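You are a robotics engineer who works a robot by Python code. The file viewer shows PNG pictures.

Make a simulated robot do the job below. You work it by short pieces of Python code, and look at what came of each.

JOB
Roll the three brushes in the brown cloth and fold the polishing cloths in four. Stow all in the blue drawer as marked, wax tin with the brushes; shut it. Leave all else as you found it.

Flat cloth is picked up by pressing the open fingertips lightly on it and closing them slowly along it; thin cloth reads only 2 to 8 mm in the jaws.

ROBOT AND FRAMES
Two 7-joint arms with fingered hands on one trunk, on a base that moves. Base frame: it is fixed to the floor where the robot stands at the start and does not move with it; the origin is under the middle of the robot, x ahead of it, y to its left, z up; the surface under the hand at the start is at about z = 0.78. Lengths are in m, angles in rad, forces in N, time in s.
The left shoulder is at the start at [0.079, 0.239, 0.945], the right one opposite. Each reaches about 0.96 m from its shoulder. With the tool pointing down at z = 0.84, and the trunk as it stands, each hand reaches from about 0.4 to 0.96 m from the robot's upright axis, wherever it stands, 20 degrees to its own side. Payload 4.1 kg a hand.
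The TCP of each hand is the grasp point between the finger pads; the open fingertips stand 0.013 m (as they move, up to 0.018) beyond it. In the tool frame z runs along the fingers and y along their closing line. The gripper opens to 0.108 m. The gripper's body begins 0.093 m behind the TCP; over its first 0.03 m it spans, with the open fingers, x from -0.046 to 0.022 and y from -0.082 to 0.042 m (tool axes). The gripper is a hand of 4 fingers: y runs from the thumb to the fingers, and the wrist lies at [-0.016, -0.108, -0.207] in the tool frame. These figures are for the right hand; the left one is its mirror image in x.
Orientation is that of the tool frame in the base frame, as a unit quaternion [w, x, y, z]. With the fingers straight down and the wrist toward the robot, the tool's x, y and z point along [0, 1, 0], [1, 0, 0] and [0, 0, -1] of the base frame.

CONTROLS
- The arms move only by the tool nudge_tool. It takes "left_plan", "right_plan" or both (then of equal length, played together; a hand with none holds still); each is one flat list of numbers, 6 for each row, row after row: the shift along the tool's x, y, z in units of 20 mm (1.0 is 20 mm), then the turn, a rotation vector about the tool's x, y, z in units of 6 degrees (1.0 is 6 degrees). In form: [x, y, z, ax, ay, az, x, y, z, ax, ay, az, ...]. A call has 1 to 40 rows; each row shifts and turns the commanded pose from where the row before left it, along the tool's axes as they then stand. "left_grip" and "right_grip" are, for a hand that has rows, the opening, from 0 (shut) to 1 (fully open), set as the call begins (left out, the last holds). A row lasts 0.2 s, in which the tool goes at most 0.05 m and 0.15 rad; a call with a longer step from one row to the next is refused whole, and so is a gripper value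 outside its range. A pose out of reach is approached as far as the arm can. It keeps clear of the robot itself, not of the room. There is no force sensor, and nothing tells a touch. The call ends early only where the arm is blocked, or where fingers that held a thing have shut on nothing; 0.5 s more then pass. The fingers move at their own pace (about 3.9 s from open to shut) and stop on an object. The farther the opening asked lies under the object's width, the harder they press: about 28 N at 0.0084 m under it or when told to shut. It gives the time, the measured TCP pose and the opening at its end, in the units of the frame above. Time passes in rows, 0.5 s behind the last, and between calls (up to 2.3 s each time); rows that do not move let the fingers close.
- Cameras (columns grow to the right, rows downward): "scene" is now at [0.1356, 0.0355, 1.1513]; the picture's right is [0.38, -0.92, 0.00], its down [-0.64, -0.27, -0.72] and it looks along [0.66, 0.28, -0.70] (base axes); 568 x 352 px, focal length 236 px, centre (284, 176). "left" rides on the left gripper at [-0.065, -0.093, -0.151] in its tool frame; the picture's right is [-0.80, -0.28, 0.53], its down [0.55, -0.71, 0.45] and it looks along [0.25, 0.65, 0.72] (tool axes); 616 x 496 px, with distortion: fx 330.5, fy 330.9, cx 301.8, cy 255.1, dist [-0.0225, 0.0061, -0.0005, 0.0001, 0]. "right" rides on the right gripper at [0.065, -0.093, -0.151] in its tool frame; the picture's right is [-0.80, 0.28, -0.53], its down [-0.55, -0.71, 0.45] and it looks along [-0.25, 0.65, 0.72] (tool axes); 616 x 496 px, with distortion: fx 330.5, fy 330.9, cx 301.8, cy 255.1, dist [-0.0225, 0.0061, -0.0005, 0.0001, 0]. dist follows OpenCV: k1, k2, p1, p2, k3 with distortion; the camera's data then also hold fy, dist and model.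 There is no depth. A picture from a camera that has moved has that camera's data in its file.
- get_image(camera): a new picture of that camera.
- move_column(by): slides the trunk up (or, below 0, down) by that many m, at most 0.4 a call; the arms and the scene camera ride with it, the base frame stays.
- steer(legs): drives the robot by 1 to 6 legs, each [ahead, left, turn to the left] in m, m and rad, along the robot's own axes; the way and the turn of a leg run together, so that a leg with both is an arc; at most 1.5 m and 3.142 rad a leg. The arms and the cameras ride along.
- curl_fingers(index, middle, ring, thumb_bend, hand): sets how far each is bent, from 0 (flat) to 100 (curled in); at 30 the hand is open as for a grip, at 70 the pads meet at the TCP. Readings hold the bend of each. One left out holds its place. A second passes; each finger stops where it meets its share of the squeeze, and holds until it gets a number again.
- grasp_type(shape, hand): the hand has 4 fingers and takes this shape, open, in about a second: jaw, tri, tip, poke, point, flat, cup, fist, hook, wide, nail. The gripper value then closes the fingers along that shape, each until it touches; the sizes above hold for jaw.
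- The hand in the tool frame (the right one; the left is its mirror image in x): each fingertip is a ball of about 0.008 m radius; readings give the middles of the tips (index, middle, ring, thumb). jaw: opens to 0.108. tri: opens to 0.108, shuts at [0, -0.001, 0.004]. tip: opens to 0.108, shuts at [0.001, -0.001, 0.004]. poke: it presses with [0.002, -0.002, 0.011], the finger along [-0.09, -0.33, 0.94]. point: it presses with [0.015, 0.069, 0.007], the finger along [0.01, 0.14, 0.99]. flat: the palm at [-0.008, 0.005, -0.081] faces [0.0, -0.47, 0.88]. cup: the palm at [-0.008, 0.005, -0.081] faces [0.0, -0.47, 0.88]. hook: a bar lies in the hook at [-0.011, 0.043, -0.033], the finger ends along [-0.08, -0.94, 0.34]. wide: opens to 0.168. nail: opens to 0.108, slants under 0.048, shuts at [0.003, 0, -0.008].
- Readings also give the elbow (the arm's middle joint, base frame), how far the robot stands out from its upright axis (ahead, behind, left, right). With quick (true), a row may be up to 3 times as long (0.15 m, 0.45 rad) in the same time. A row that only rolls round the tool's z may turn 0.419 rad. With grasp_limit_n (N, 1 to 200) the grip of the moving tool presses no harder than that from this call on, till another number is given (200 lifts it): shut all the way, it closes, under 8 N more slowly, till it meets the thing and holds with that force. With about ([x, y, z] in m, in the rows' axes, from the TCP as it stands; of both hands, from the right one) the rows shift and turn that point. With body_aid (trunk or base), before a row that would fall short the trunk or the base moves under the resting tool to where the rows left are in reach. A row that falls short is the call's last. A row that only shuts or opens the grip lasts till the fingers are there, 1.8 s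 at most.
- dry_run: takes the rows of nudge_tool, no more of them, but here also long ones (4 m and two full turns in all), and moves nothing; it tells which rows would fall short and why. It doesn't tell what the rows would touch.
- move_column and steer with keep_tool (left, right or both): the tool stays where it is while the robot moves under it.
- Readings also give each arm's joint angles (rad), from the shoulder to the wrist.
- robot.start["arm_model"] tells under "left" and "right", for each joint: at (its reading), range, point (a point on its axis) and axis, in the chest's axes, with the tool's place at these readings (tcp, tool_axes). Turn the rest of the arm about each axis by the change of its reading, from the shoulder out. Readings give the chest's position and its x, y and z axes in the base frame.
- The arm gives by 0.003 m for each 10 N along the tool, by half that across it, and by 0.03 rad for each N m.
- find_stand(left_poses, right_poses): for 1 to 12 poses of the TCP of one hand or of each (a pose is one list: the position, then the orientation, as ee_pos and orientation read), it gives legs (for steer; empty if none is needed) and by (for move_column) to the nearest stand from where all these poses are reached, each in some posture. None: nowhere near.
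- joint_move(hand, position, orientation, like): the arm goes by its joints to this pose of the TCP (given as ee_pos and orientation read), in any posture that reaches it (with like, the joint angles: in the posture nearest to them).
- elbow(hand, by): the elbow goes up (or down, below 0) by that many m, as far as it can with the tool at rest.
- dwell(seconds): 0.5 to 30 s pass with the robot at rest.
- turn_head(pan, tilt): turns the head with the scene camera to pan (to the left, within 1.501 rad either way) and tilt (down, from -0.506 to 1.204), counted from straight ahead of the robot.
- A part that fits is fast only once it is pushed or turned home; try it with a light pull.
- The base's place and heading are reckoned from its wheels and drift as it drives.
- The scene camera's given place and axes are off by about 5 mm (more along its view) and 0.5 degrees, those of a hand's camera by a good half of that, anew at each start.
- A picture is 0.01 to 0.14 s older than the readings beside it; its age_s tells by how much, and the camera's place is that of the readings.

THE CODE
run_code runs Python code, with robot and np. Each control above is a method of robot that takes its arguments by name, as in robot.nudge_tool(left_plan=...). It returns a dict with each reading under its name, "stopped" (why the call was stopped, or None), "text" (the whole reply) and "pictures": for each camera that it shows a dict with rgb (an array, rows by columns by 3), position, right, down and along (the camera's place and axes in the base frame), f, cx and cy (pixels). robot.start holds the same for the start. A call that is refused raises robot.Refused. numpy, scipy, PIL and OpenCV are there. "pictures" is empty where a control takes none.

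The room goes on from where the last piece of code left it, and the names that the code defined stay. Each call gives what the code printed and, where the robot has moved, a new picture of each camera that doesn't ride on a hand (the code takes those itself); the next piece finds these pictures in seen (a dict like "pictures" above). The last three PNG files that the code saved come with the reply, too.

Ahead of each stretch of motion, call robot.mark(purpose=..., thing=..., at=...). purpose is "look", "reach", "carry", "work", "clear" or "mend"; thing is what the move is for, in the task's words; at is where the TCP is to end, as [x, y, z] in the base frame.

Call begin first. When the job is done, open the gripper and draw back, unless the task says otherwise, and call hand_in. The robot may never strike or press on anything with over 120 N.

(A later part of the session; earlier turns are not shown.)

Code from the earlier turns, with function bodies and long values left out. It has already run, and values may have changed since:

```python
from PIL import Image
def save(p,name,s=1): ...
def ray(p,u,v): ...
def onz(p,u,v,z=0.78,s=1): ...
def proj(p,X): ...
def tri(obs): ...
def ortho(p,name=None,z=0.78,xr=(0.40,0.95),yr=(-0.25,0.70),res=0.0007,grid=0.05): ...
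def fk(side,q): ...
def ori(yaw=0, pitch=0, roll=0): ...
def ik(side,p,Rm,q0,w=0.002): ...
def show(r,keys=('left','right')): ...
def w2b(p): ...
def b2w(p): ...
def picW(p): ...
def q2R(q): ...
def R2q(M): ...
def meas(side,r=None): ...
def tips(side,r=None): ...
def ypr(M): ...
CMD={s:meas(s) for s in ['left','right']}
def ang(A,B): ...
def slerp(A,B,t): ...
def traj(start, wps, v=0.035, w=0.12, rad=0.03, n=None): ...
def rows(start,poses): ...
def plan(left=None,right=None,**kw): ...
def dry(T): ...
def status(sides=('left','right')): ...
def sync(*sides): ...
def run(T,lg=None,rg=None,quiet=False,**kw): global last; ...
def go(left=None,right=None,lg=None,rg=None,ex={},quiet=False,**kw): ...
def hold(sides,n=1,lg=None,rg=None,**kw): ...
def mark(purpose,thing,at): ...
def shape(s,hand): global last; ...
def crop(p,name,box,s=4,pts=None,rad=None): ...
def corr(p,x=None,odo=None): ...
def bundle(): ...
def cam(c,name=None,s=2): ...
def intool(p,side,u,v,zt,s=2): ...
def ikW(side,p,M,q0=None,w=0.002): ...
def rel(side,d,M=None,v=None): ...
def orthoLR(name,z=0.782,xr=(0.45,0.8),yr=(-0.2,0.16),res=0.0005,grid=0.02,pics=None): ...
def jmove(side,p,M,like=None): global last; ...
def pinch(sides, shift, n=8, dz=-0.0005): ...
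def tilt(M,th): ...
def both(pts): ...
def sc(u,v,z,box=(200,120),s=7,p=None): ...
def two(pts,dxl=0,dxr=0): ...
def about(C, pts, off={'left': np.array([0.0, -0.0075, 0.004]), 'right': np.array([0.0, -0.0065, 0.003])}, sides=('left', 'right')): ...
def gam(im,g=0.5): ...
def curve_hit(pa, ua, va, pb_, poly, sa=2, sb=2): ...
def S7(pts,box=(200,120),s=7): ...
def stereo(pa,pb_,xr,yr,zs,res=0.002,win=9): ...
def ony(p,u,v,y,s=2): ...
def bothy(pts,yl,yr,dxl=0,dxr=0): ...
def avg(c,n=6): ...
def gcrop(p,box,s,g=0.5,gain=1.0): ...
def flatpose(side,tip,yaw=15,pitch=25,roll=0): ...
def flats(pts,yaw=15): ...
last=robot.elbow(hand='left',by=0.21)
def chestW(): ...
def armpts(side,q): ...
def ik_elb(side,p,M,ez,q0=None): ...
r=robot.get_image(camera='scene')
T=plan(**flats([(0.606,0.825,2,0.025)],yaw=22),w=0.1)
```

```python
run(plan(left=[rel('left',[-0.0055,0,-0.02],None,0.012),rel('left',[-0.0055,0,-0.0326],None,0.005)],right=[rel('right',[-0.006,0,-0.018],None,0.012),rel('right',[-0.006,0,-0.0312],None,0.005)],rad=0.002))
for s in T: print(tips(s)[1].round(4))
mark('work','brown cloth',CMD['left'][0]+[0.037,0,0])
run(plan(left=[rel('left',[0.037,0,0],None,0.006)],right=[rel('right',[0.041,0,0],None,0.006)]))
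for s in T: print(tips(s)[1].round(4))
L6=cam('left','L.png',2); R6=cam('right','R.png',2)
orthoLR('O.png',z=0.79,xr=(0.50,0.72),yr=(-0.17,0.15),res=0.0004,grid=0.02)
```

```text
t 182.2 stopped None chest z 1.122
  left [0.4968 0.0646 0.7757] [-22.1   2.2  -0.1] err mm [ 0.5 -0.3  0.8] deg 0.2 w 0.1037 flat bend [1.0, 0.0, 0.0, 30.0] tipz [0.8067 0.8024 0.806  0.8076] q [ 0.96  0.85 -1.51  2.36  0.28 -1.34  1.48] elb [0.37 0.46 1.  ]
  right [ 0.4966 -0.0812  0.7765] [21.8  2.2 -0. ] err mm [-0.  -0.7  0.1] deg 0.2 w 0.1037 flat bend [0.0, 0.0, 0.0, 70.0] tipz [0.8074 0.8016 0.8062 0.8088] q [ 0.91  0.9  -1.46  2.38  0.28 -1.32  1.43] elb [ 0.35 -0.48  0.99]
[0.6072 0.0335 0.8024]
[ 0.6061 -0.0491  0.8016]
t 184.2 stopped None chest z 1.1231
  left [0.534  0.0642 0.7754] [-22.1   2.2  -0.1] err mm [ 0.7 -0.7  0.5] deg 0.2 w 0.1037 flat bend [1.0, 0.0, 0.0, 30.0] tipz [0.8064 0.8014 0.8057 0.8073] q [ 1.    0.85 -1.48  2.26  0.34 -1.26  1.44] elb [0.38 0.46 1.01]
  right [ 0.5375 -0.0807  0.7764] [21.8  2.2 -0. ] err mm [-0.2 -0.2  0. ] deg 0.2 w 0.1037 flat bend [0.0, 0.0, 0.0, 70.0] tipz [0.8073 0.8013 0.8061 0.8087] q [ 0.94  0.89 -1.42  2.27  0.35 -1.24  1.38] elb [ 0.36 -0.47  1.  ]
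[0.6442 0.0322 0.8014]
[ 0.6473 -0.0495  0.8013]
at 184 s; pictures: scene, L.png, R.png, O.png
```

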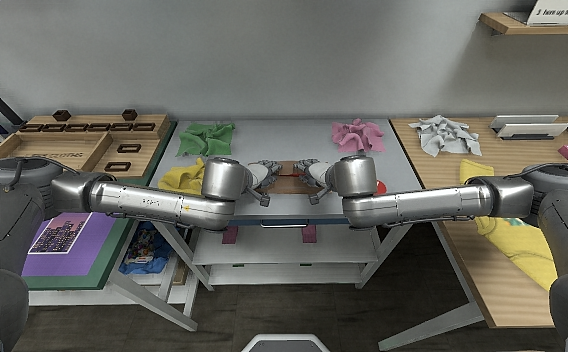

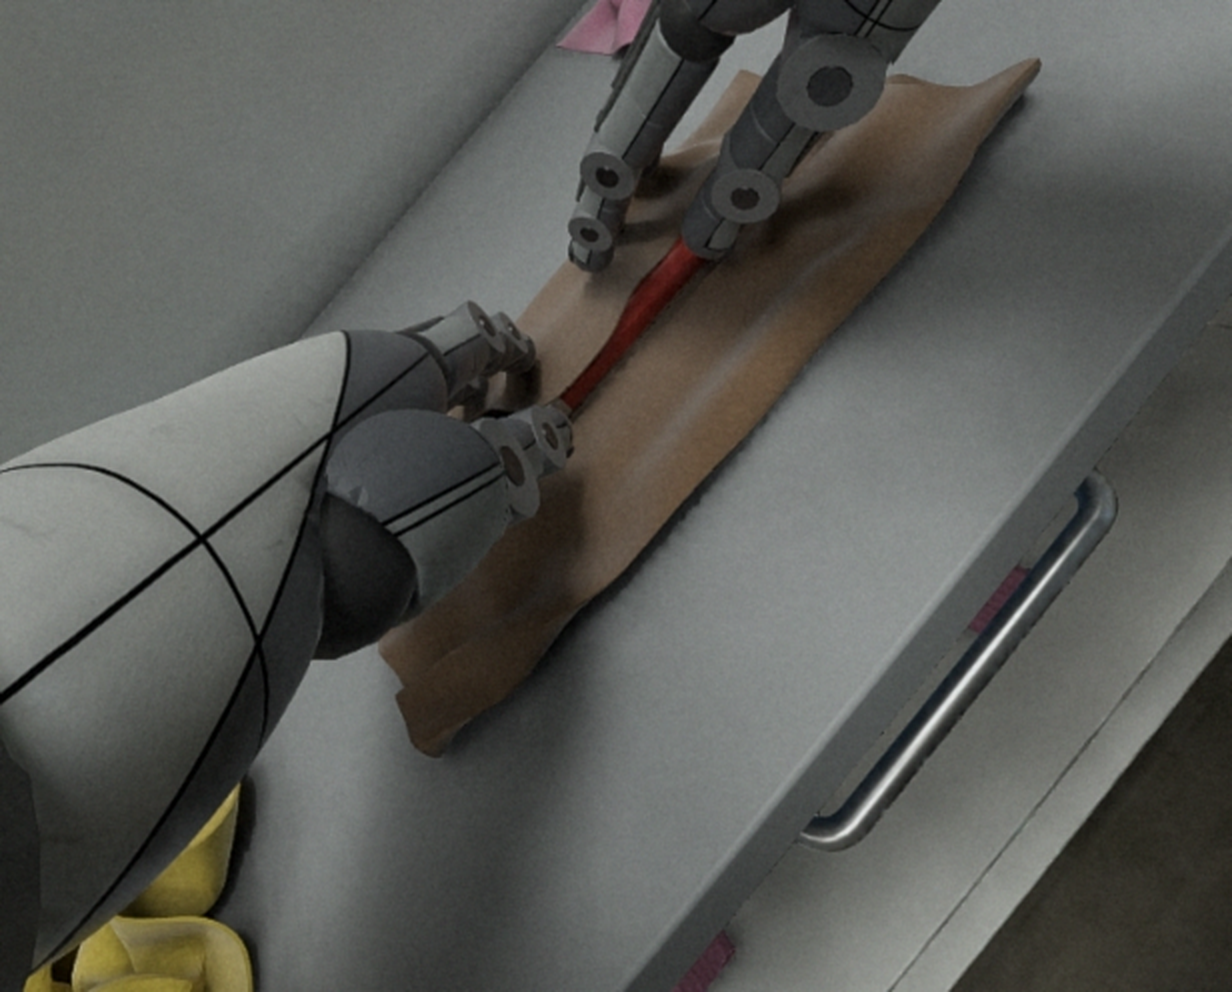

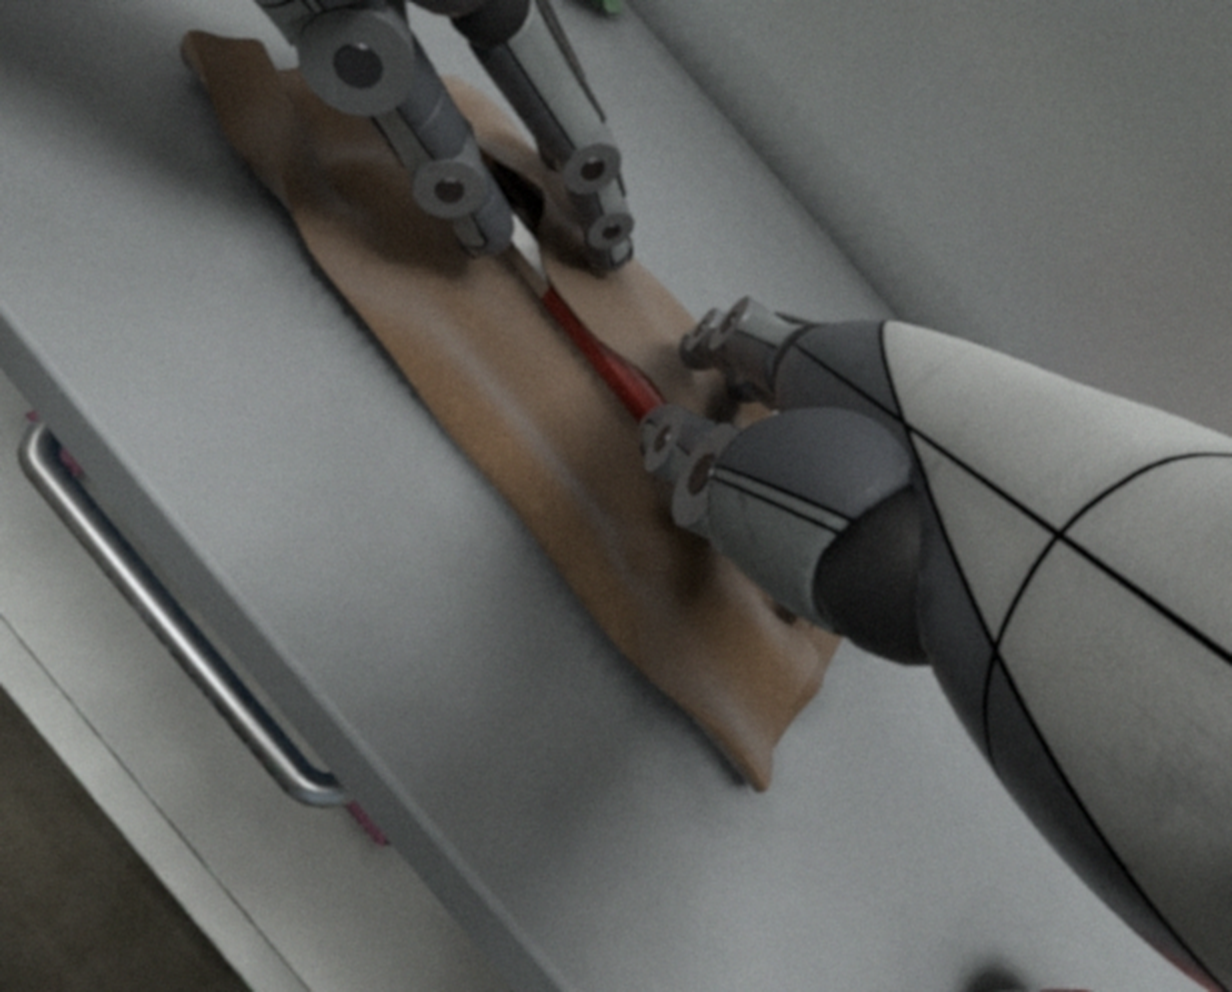

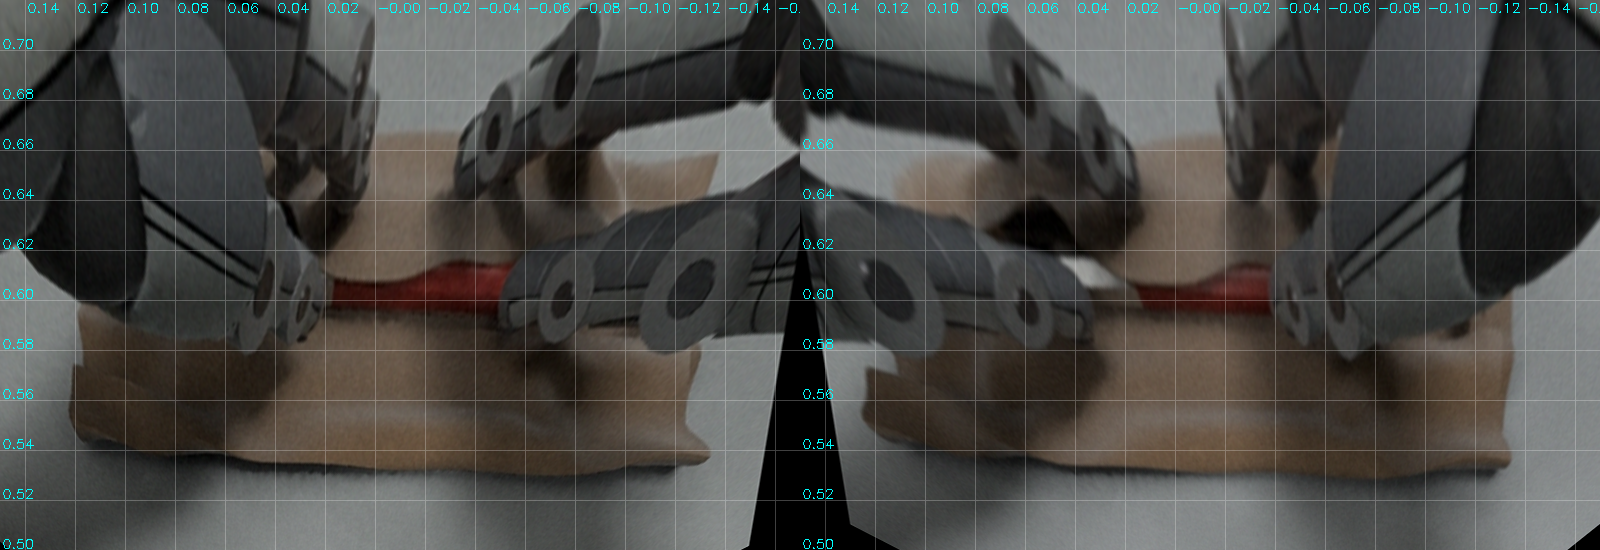

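```python
mark('clear','brown cloth',[0.545,0.07,0.835])
run(plan(left=[rel('left',[-0.002,0,0.012],None,0.006),([0.545,0.077,0.84],ori(-30,0),0.025)],right=[rel('right',[-0.002,0,0.012],None,0.006),([0.545,-0.09,0.84],ori(30,0),0.025)],rad=0.005))
shape('tip','left');shape('tip','right')
L6=avg('left',3); R6=avg('right',3);S6=cam('scene')
Image.fromarray(gcrop(L6,(150,80,616,440),3,0.7,1.3)).save('L.png');Image.fromarray(gcrop(R6,(0,80,466,440),3,0.7,1.3)).save('R.png')
orthoLR('O.png',z=0.785,xr=(0.50,0.72),yr=(-0.17,0.15),res=0.0004,grid=0.02)
```

```text
t 185.7 stopped None chest z 1.1225
  left [0.5456 0.0764 0.8404] [-30.2  -0.1   0.1] err mm [ 0.6 -0.6  0.4] deg 0.3 w 0.1037 flat bend [1.0, 0.0, 0.0, 30.0] tipz [0.8672 0.8614 0.8666 0.8701] q [ 1.15  0.96 -1.42  2.32  0.61 -1.15  1.27] elb [0.39 0.48 1.08]
  right [ 0.5446 -0.0905  0.8403] [30.1 -0.3 -0.2] err mm [-0.4 -0.5  0.3] deg 0.3 w 0.1037 flat bend [0.0, 0.0, 0.0, 70.0] tipz [0.8667 0.8603 0.8655 0.8703] q [ 1.1   1.01 -1.38  2.34  0.62 -1.14  1.22] elb [ 0.37 -0.49  1.07]
left tip 0.1018 [30.0, 90.0, 93.0, 29.0] [[-0.0002, 0.0617, 0.0029], [0.0097, -0.0037, -0.046], [0.0276, -0.007, -0.0552], [0.0074, -0.0578, 0.004]]
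right tip 0.1082 [29.0, 92.0, 91.0, 3.0] [[0.0, 0.064, 0.0016], [-0.0101, -0.0042, -0.0491], [-0.0275, -0.0083, -0.0525], [-0.0058, -0.0546, 0.0039]]
at 188 s; pictures: scene, L.png, R.png, O.png
```

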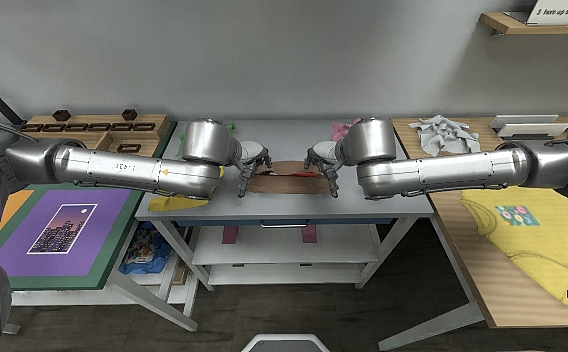

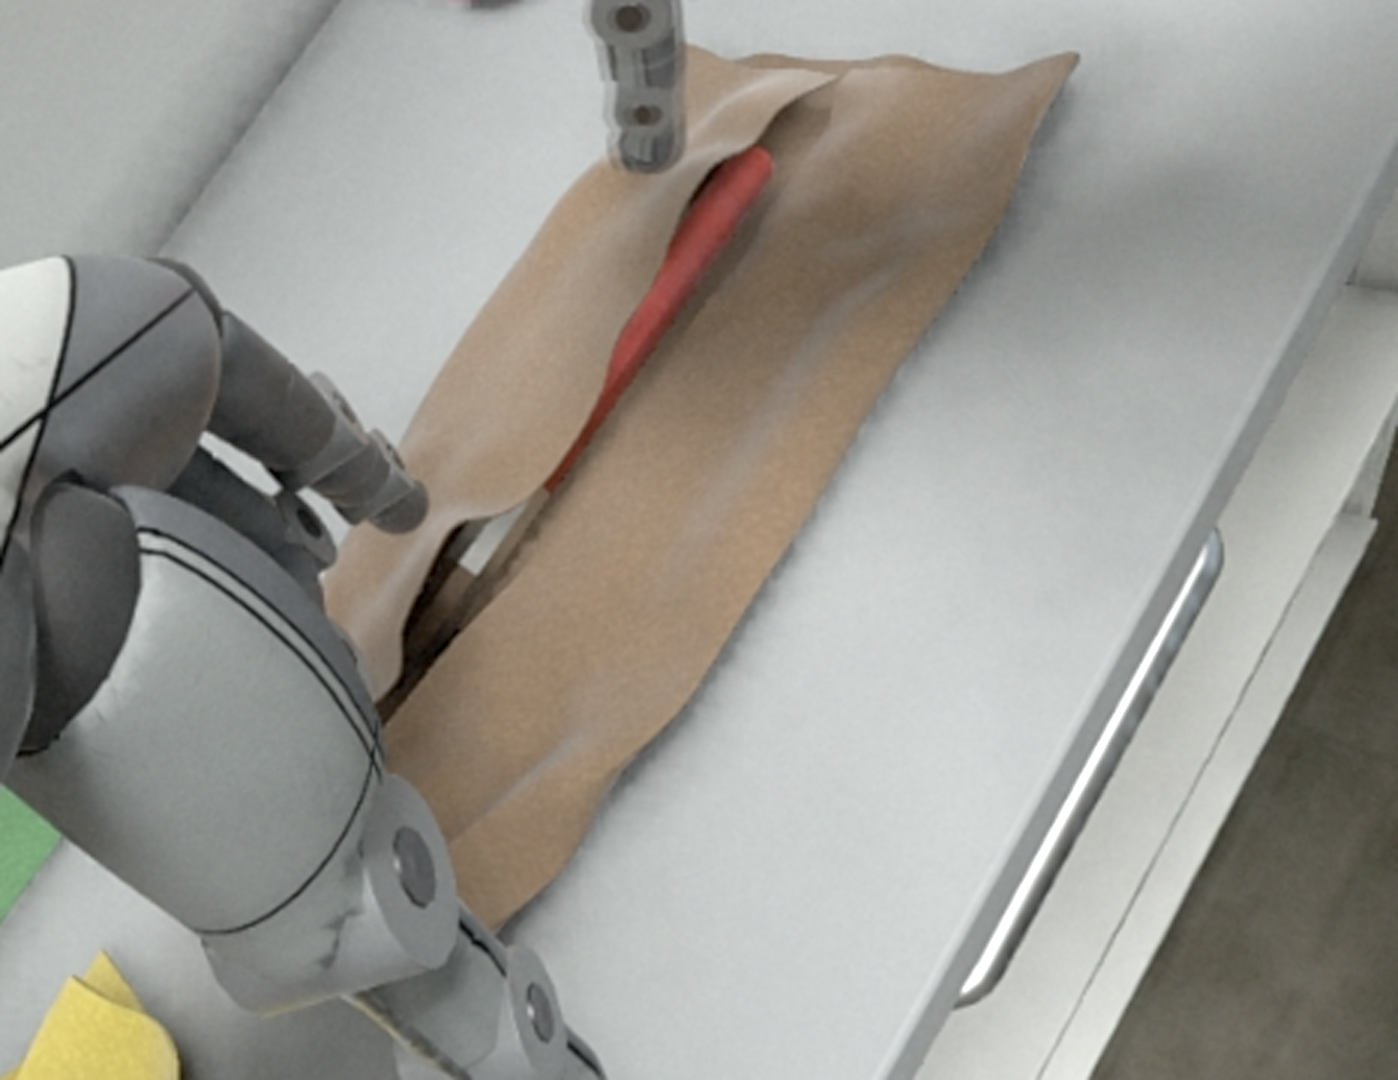

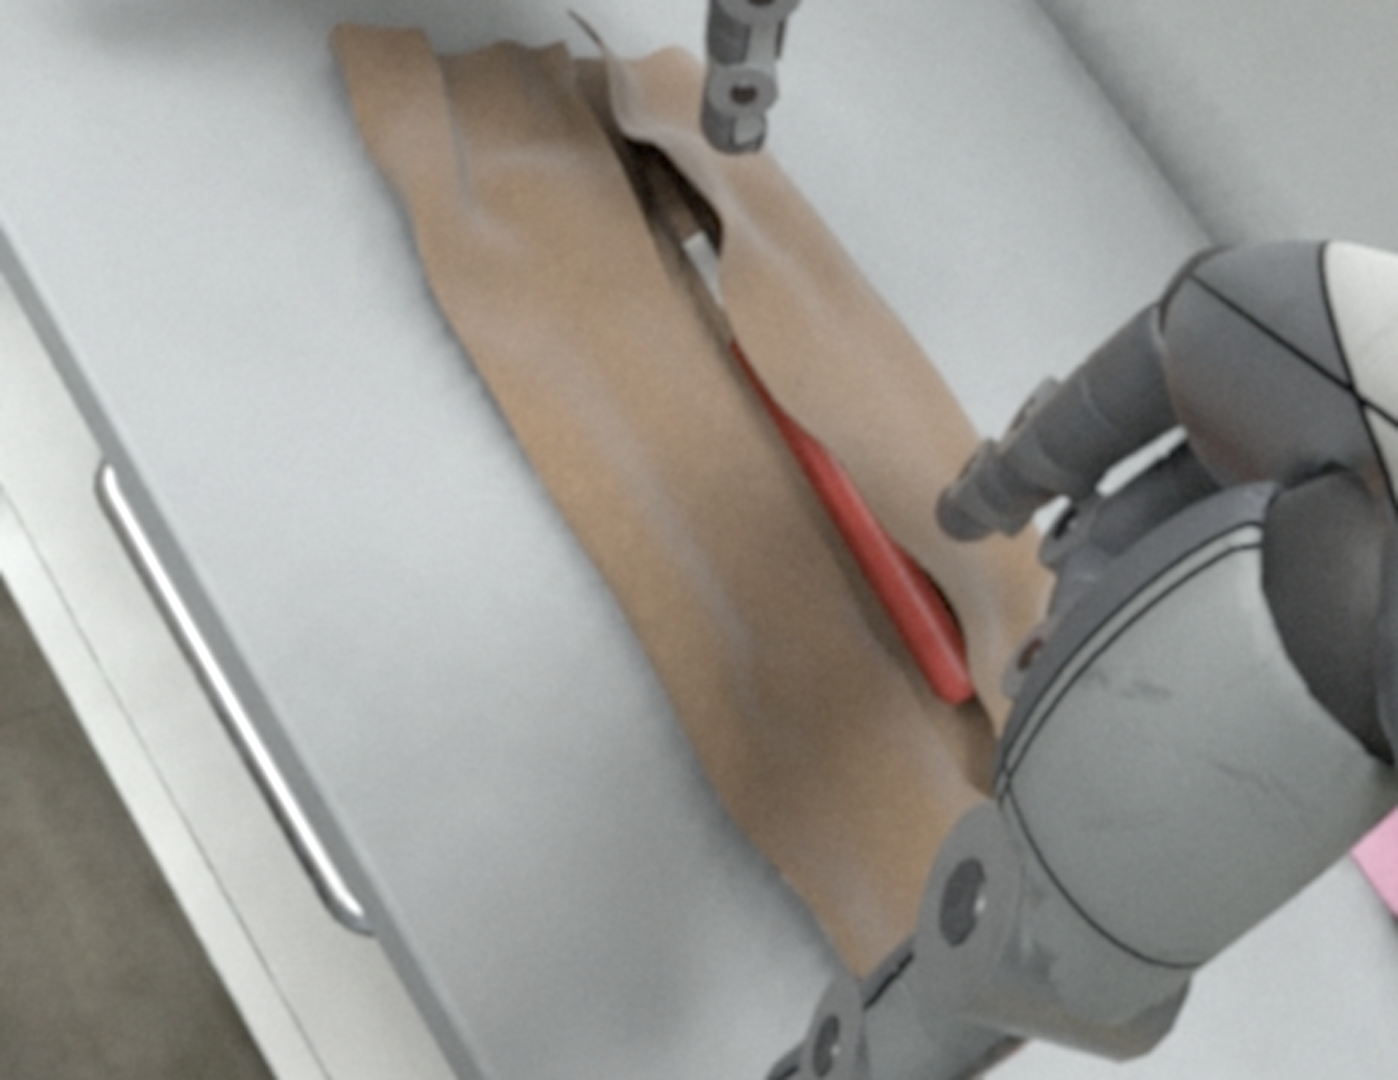

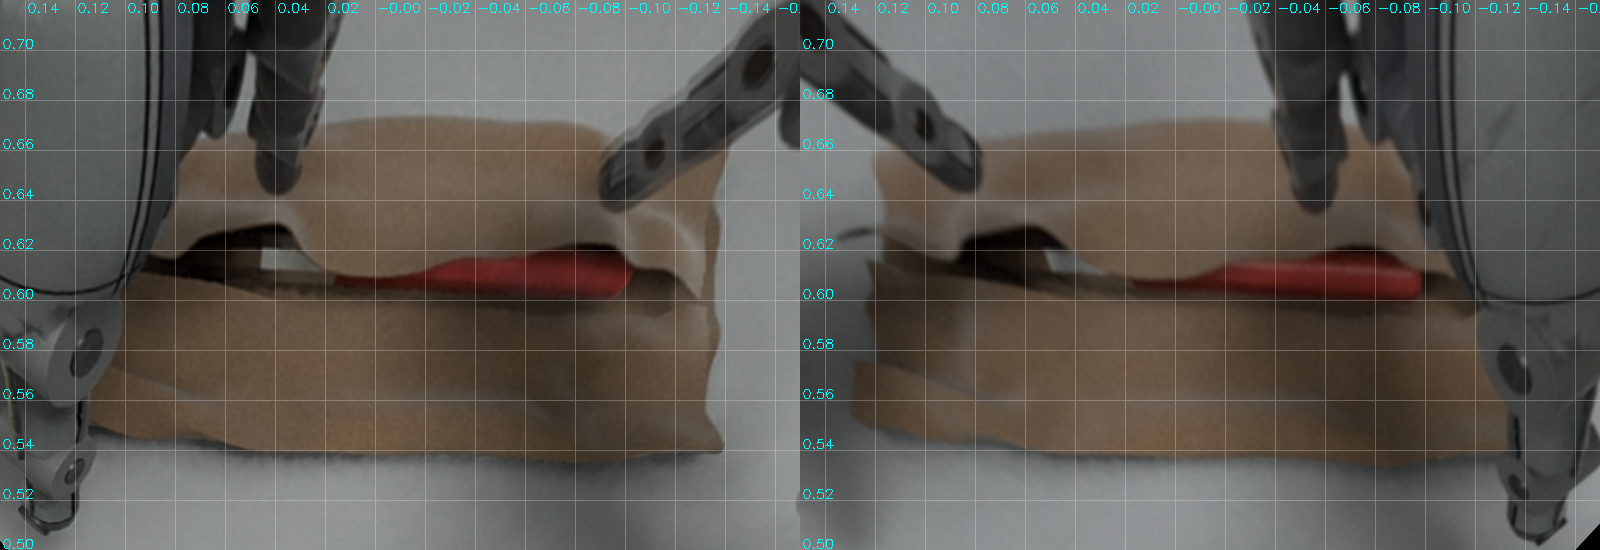

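```python
mark('reach','brown cloth',[0.588,0.073,0.794])
T=plan(**bothy([(0.586,0.815,-12,0.03)],0.073,-0.068,0,-0.007),w=0.12,n=13)
run(T,lg=0.385,rg=0.385)
for s in T: print(tips(s)[[0,3]].round(4))
L6=cam('left','L.png',2); R6=cam('right','R.png',2)
```

```text
t 192.1 stopped None chest z 1.1245
  left [0.5868 0.0722 0.8153] [-89.9   0.2  12.2] err mm [ 0.8 -0.8  0.3] deg 0.3 w 0.0432 tip bend [54.0, 93.0, 95.0, 54.0] tipz [0.8107 0.8671 0.8788 0.8128] q [ 1.5   0.98 -1.8   2.07  1.26 -0.39 -0.1 ] elb [0.41 0.45 1.18]
  right [ 0.5794 -0.0688  0.8149] [ 89.7  -0.  -11.9] err mm [ 0.4 -0.8 -0.1] deg 0.3 w 0.0413 tip bend [55.0, 93.0, 95.0, 55.0] tipz [0.8113 0.867  0.8792 0.8126] q [ 1.43  1.   -1.72  2.09  1.25 -0.45 -0.12] elb [ 0.4  -0.46  1.16]
[[0.5877 0.0442 0.8107]
 [0.5895 0.1016 0.8128]]
[[ 0.5803 -0.0414  0.8113]
 [ 0.582  -0.0974  0.8126]]
at 192 s; pictures: scene, L.png, R.png
```

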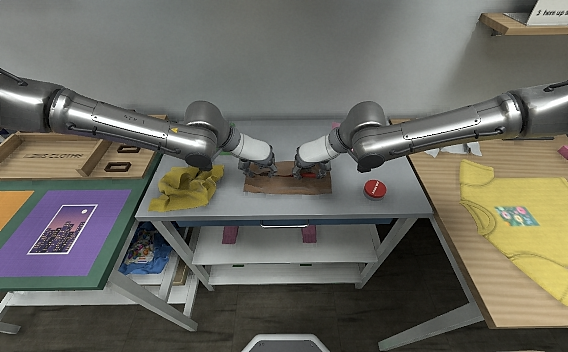

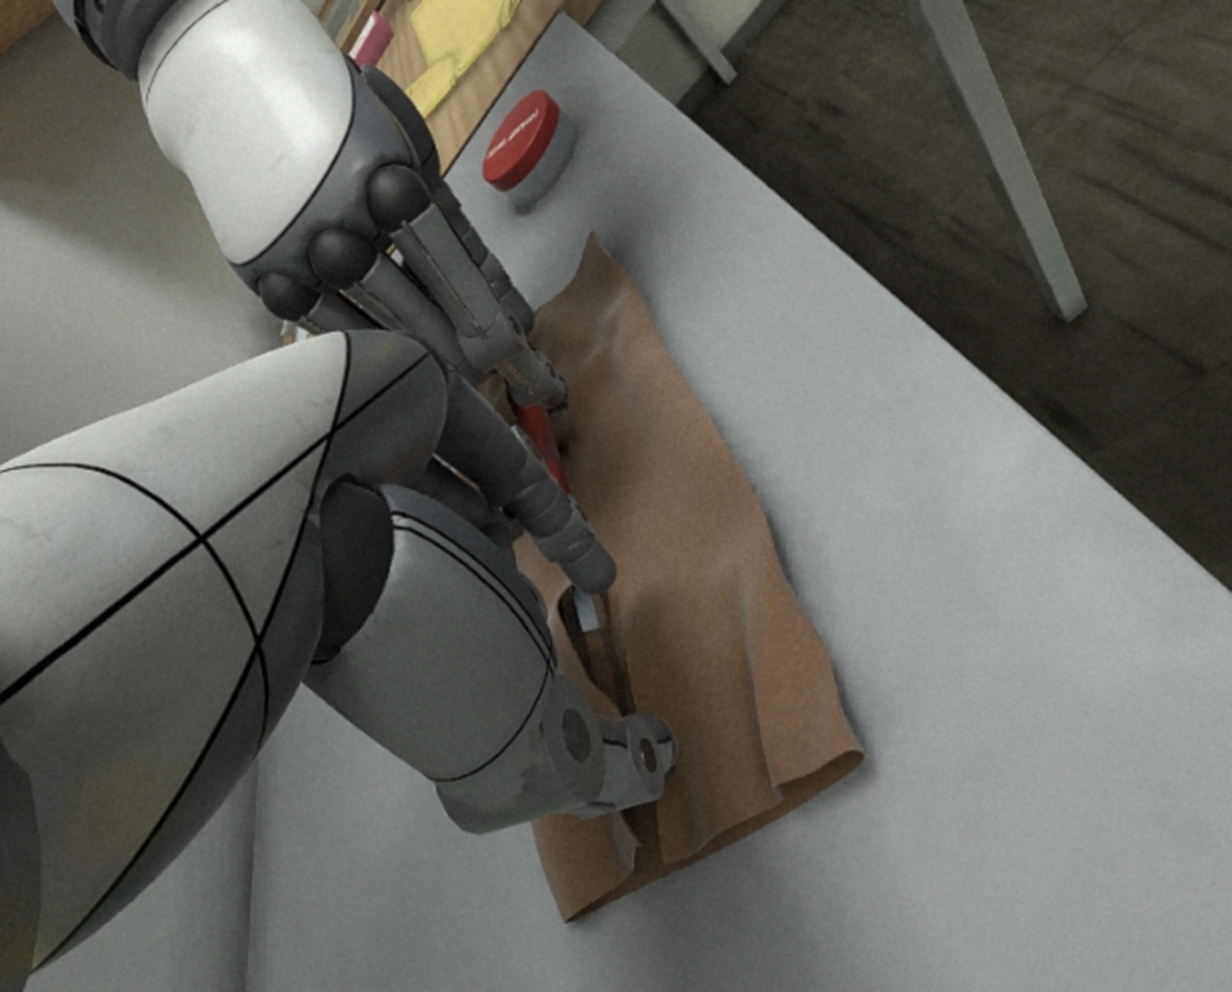

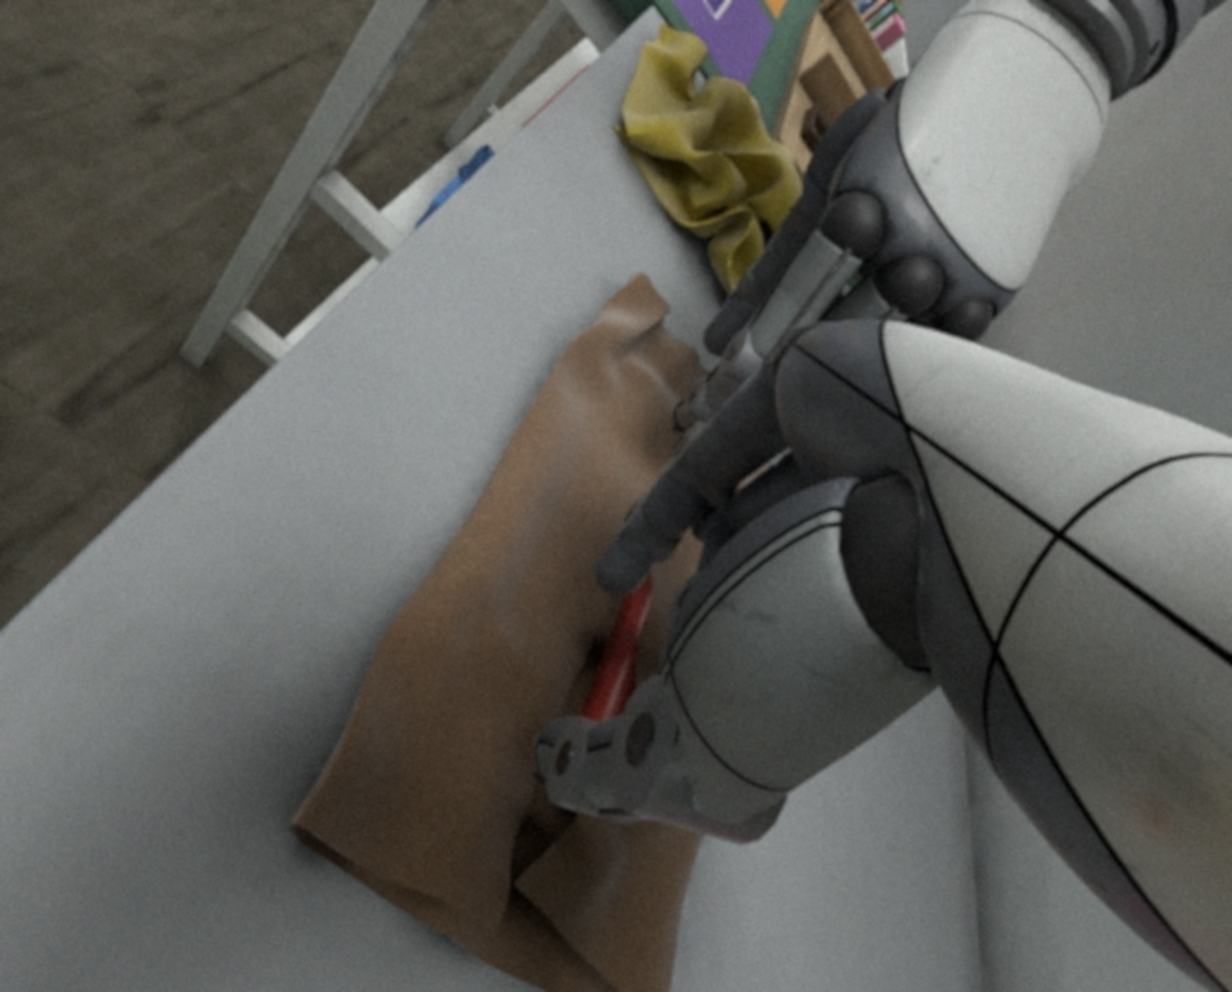

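```python
ML=tilt(ori(-90,2.0),-12);MR=tilt(ori(90,1.3),-12)
run(plan(left=[([0.587,0.073,0.802],ML,0.01),([0.587,0.073,0.7929],ML,0.005)],right=[([0.582,-0.068,0.802],MR,0.01),([0.582,-0.068,0.7924],MR,0.005)],rad=0))
mark('work','brown cloth',[0.587,0.059,0.793])
pinch(['left','right'],0.014,dz=0)
run(plan(left=[rel('left',[-0.006,0,0.022],None,0.008)],right=[rel('right',[-0.006,0,0.022],None,0.008)]))
L6=cam('left','L.png',2); R6=cam('right','R.png',2)
```

```text
t 193.2 stopped None chest z 1.1218
  left [0.5876 0.0723 0.7937] [-90.4   2.   12. ] err mm [ 0.6 -0.7  0.8] deg 0.0 w 0.0432 tip bend [54.0, 93.0, 95.0, 54.0] tipz [0.7899 0.8454 0.8568 0.7898] q [ 1.47  0.96 -1.83  2.04  1.25 -0.33 -0.13] elb [0.41 0.45 1.16]
  right [ 0.5826 -0.0687  0.794 ] [ 89.9   1.3 -11.9] err mm [ 0.6 -0.7  1.6] deg 0.4 w 0.0413 tip bend [55.0, 93.0, 95.0, 55.0] tipz [0.791  0.846  0.8581 0.7911] q [ 1.4   0.98 -1.73  2.06  1.25 -0.42 -0.15] elb [ 0.4  -0.46  1.15]
t 195.4 stopped None chest z 1.1218
  left [0.5871 0.0578 0.7949] [-90.4   1.9  12.1] err mm [ 0.2 -1.2  2. ] deg 0.2 w 0.0 tip bend [69.0, 93.0, 95.0, 70.0] tipz [0.7904 0.8466 0.8581 0.791 ] q [ 1.45  0.94 -1.8   2.03  1.21 -0.35 -0.08] elb [0.42 0.44 1.16]
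  right [ 0.5826 -0.0552  0.7951] [ 90.1   1.  -12.1] err mm [ 0.7 -1.2  2.7] deg 0.3 w 0.0 tip bend [67.0, 93.0, 95.0, 70.0] tipz [0.7901 0.8471 0.8593 0.7909] q [ 1.39  0.95 -1.71  2.05  1.21 -0.44 -0.11] elb [ 0.41 -0.45  1.14]
t 196.5 stopped None chest z 1.1217
  left [0.5822 0.0581 0.8151] [-90.4   2.   12.1] err mm [ 1.3 -1.   0.2] deg 0.1 w 0.0 tip bend [69.0, 98.0, 100.0, 70.0] tipz [0.8095 0.8747 0.8869 0.8109] q [ 1.49  0.96 -1.79  2.07  1.23 -0.37 -0.07] elb [0.41 0.45 1.17]
  right [ 0.5764 -0.0543  0.8141] [ 90.1   1.1 -12. ] err mm [ 0.4 -0.3 -0.3] deg 0.2 w 0.0 tip bend [68.0, 99.0, 100.0, 70.0] tipz [0.8093 0.8752 0.887  0.8099] q [ 1.42  0.98 -1.7   2.09  1.22 -0.46 -0.09] elb [ 0.41 -0.45  1.15]
at 197 s; pictures: scene, L.png, R.png
```

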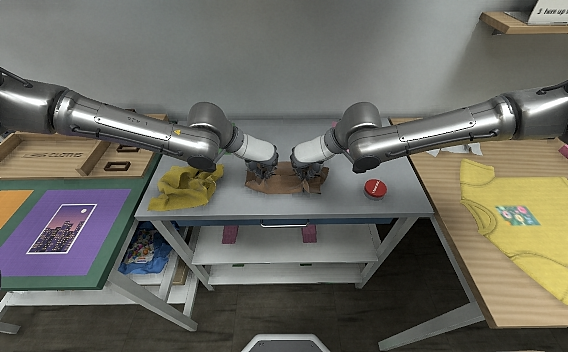

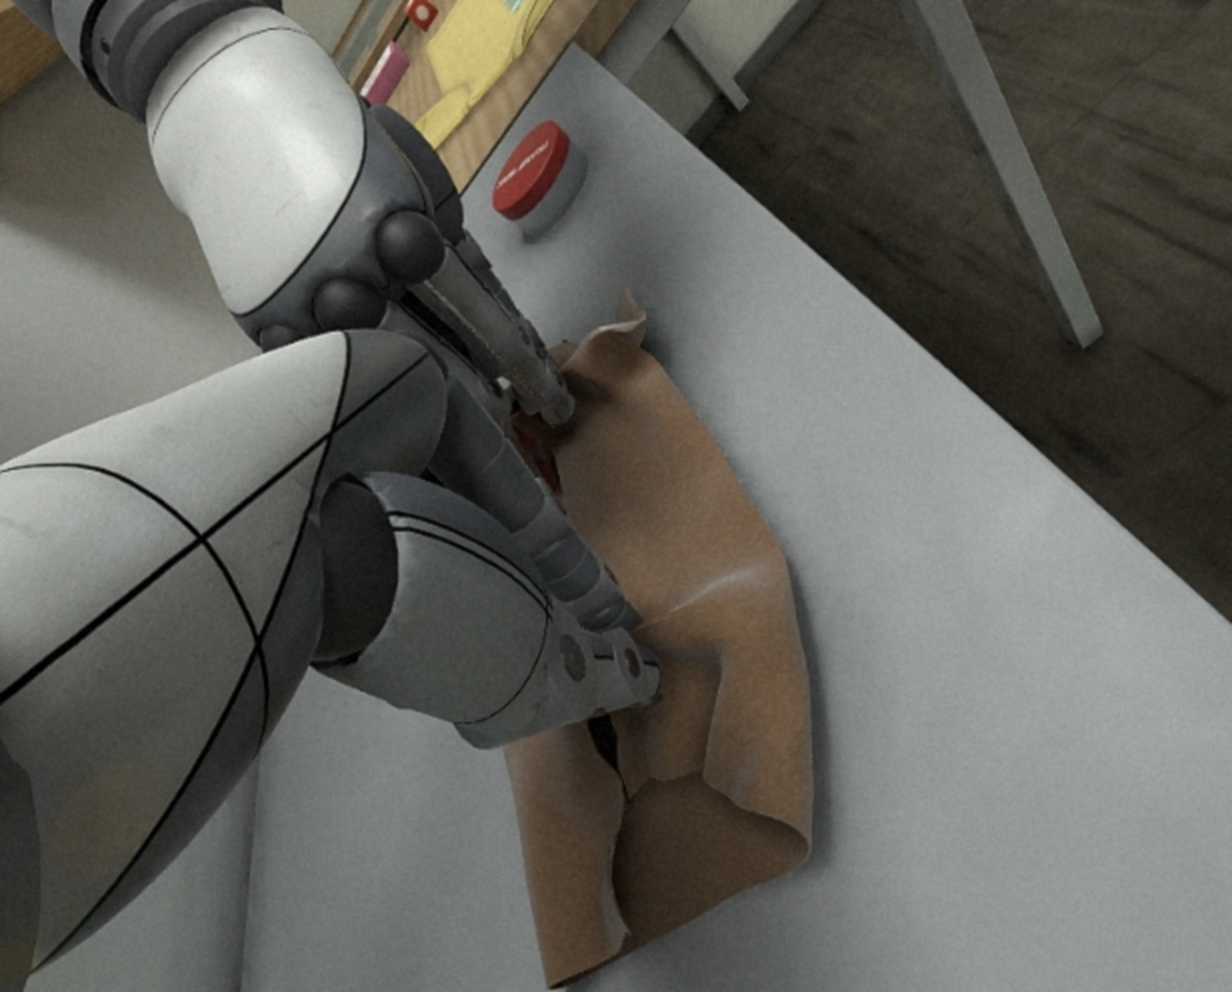

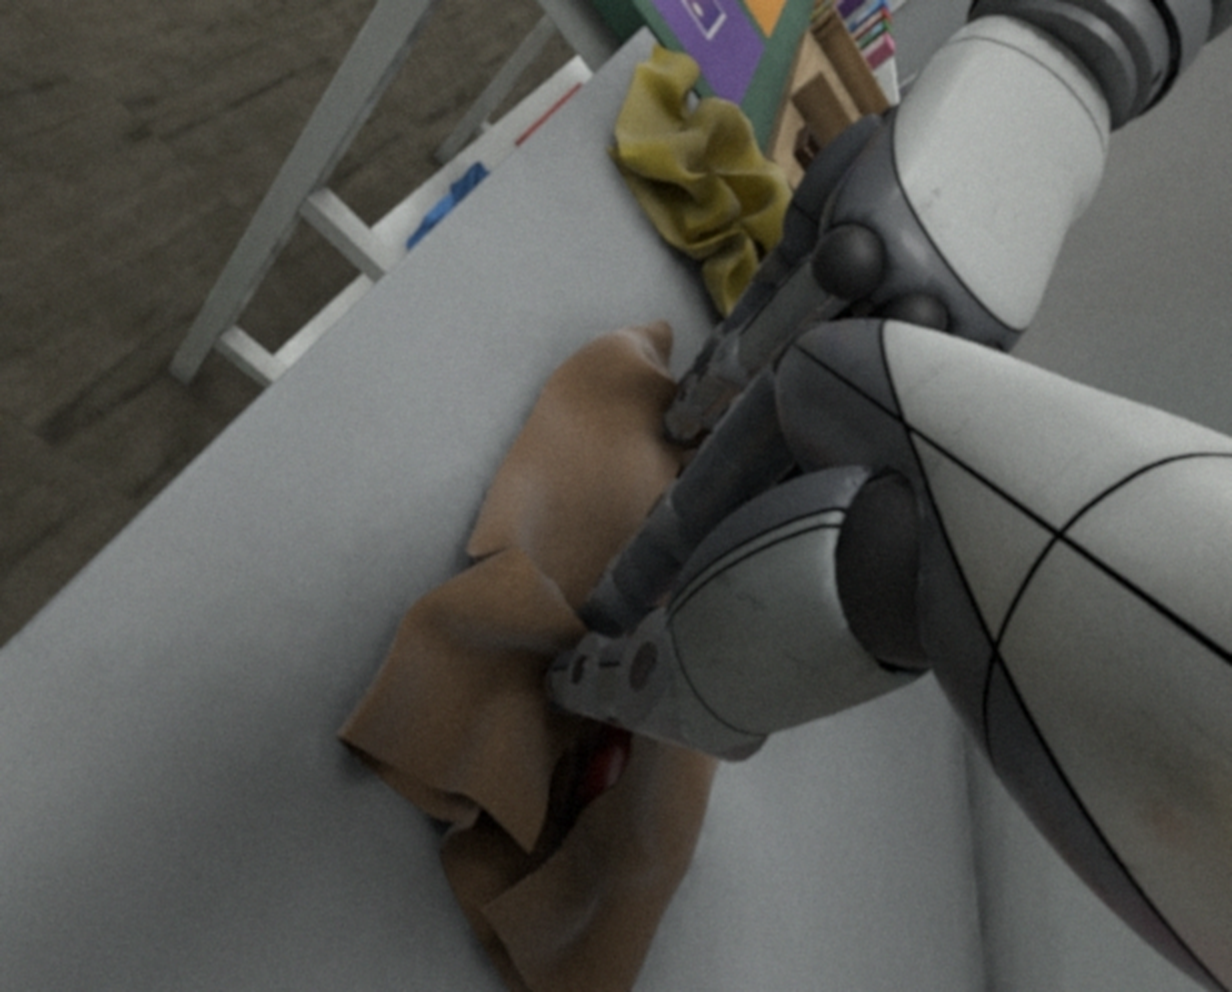

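```python
L6=avg('left',4); R6=avg('right',4);S6=avg('scene',4)
Image.fromarray(gcrop(R6,(150,240,380,496),5,0.6,1.6)).save('R.png');Image.fromarray(gcrop(L6,(240,130,400,290),7,0.6,1.4)).save('L.png')
Image.fromarray(gcrop(S6,(230,140,350,210),10,0.7,1.3)).save('S.png')
```

```text
at 197 s; pictures: R.png, L.png, S.png
```

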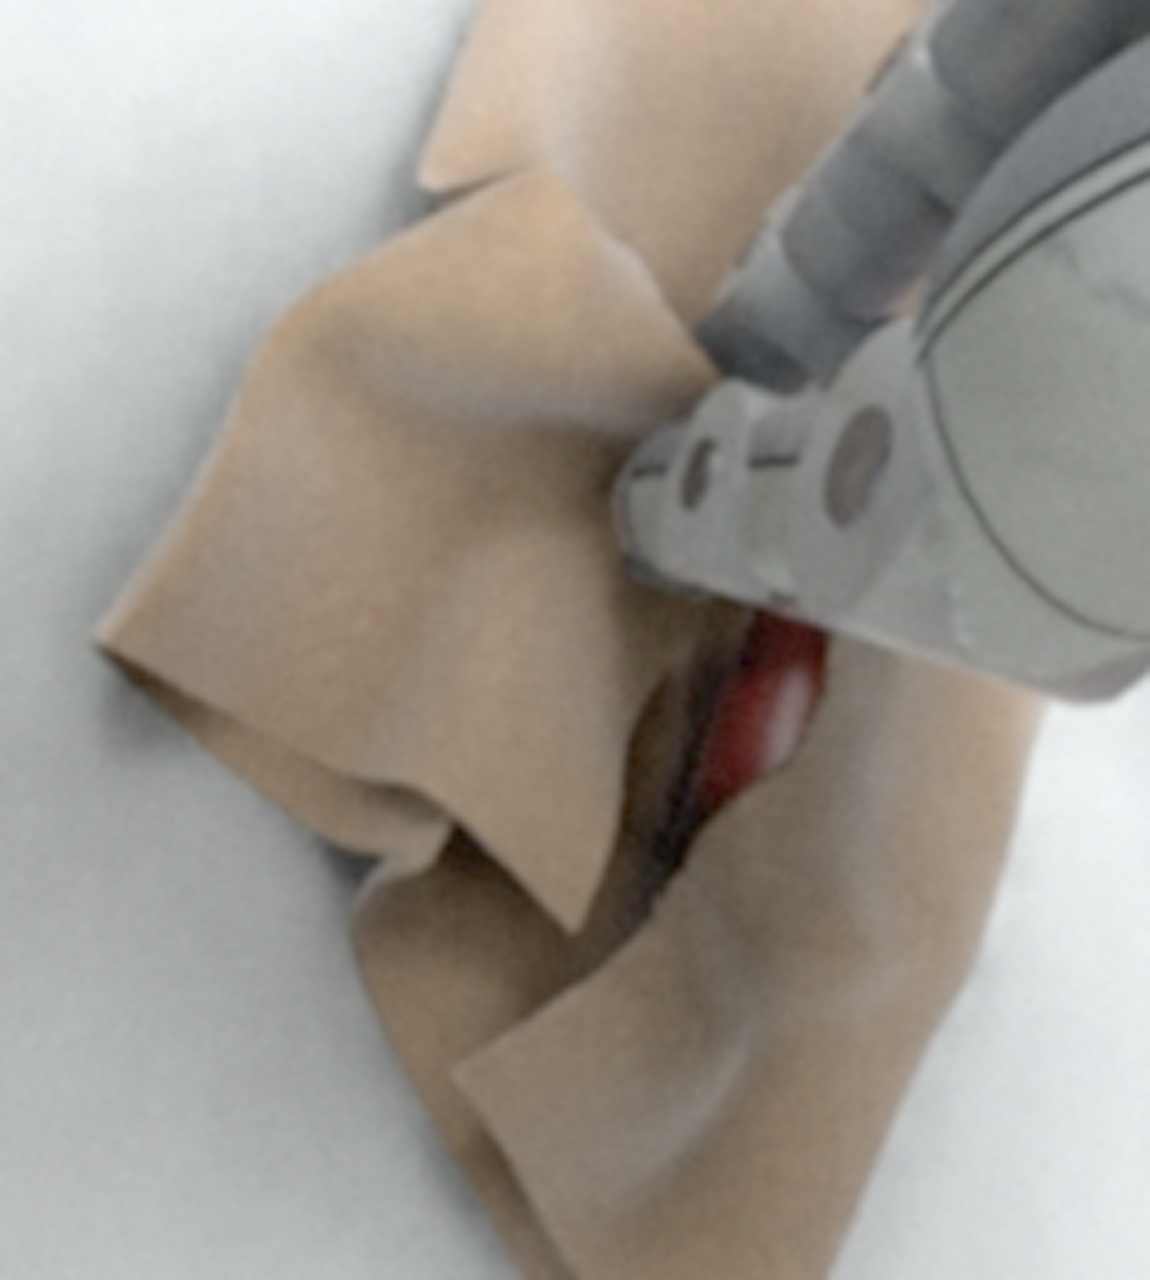

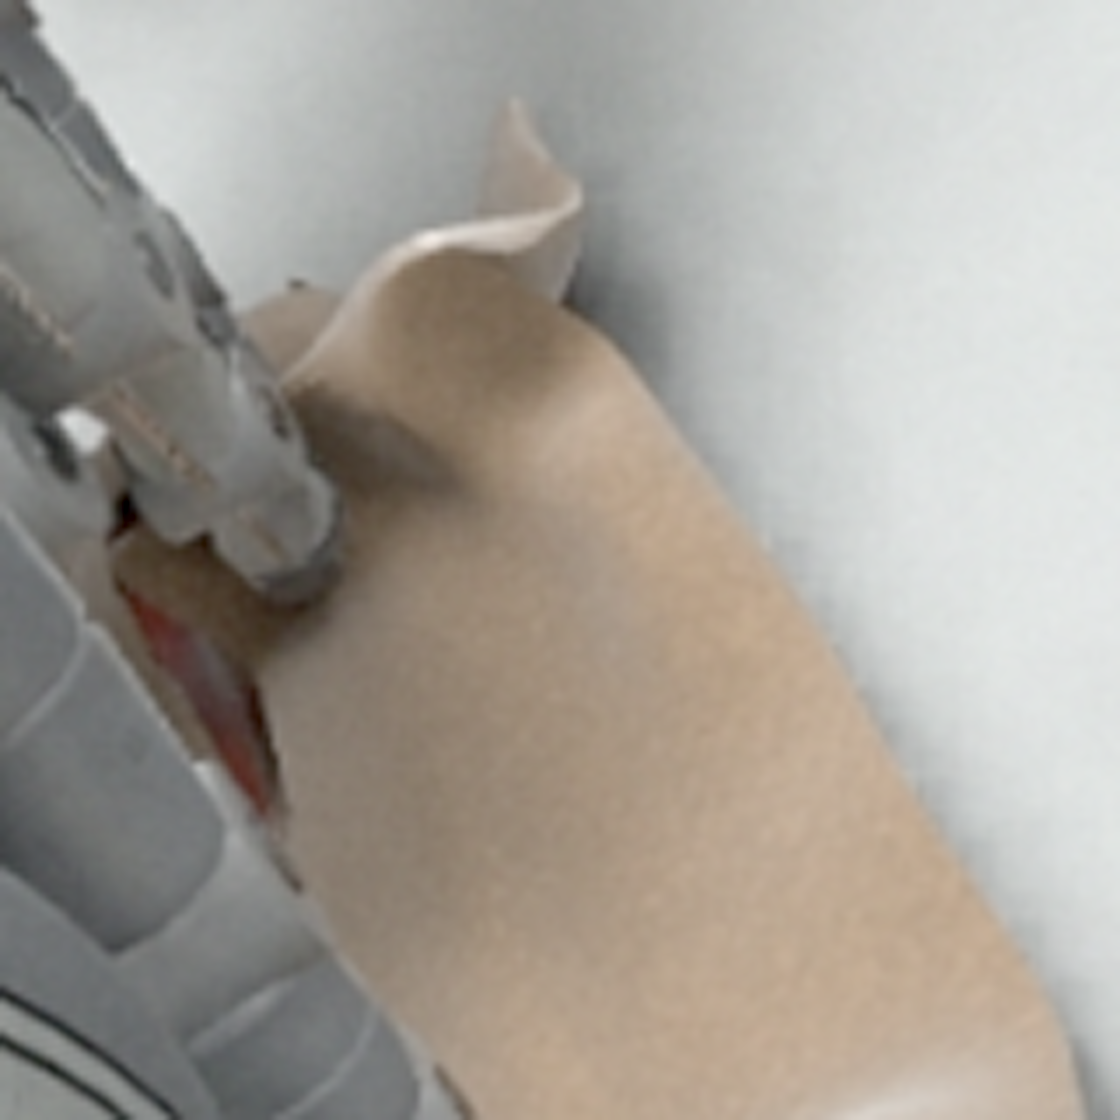

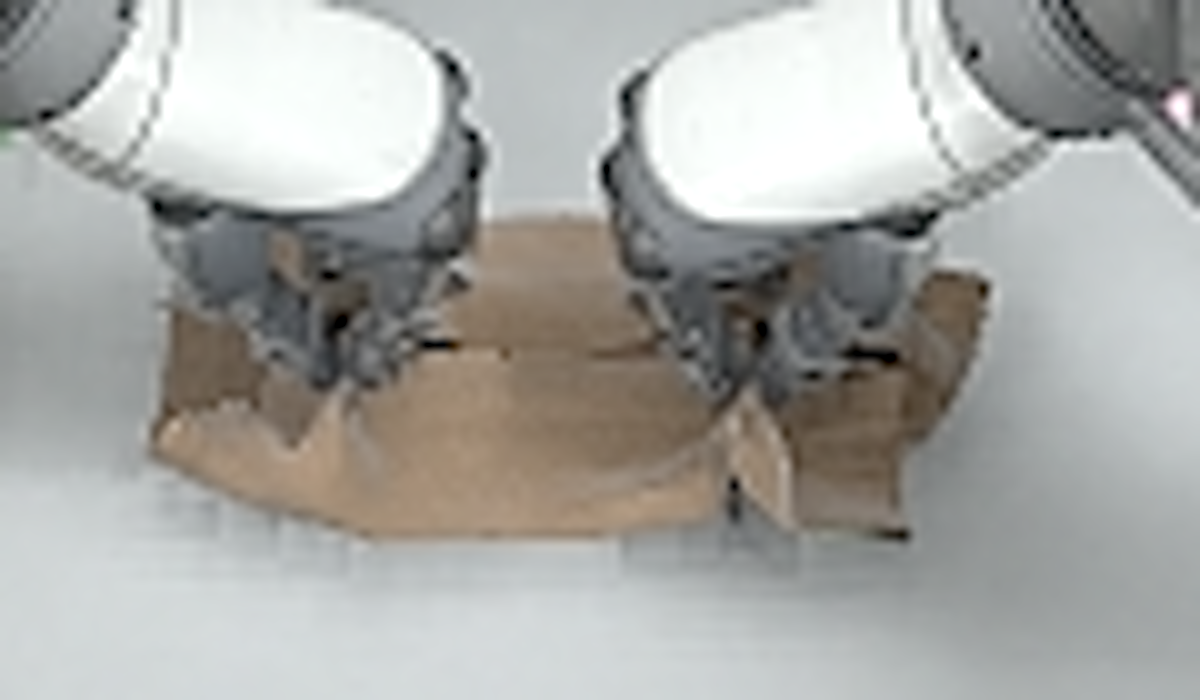

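```python
def rc(u,v): return ((150+(u+.5)/5-.5),(240+(v+.5)/5-.5))
def sc2(u,v): return (230+(u+.5)/10-.5,140+(v+.5)/10-.5)
print('nose corner',tri([(R6,*rc(100,640),1),(S6,*sc2(905,538),1)]))
print('flap corner',tri([(R6,*rc(575,932),1),(S6,*sc2(900,368),1)]))
print('base kink',tri([(R6,*rc(360,910),1),(S6,*sc2(935,425),1)]))
print('ridge end',tri([(R6,*rc(545,170),1),(S6,*sc2(740,415),1)]))
for z in (0.788,0.795,0.80): print('red end',onz(R6,*rc(750,760),z).round(4))
print(tips('right').round(4))
```

```text
nose corner (array([ 0.5359, -0.0993,  0.784 ]), [0.0003, 0.0003])
flap corner (array([ 0.5914, -0.1027,  0.7936]), [0.0009, 0.0009])
base kink (array([ 0.5669, -0.1106,  0.7957]), [0.0015, 0.0015])
ridge end (array([ 0.5428, -0.0516,  0.824 ]), [0.0055, 0.0055])
red end [ 0.6107 -0.0751  0.788 ]
red end [ 0.6049 -0.0784  0.795 ]
red end [ 0.6007 -0.0808  0.8   ]
[[ 0.5754 -0.049   0.8093]
 [ 0.572  -0.0598  0.8752]
 [ 0.5879 -0.0617  0.887 ]
 [ 0.5771 -0.0638  0.8099]]
at 197 s; pictures: none, as the robot has not moved
```

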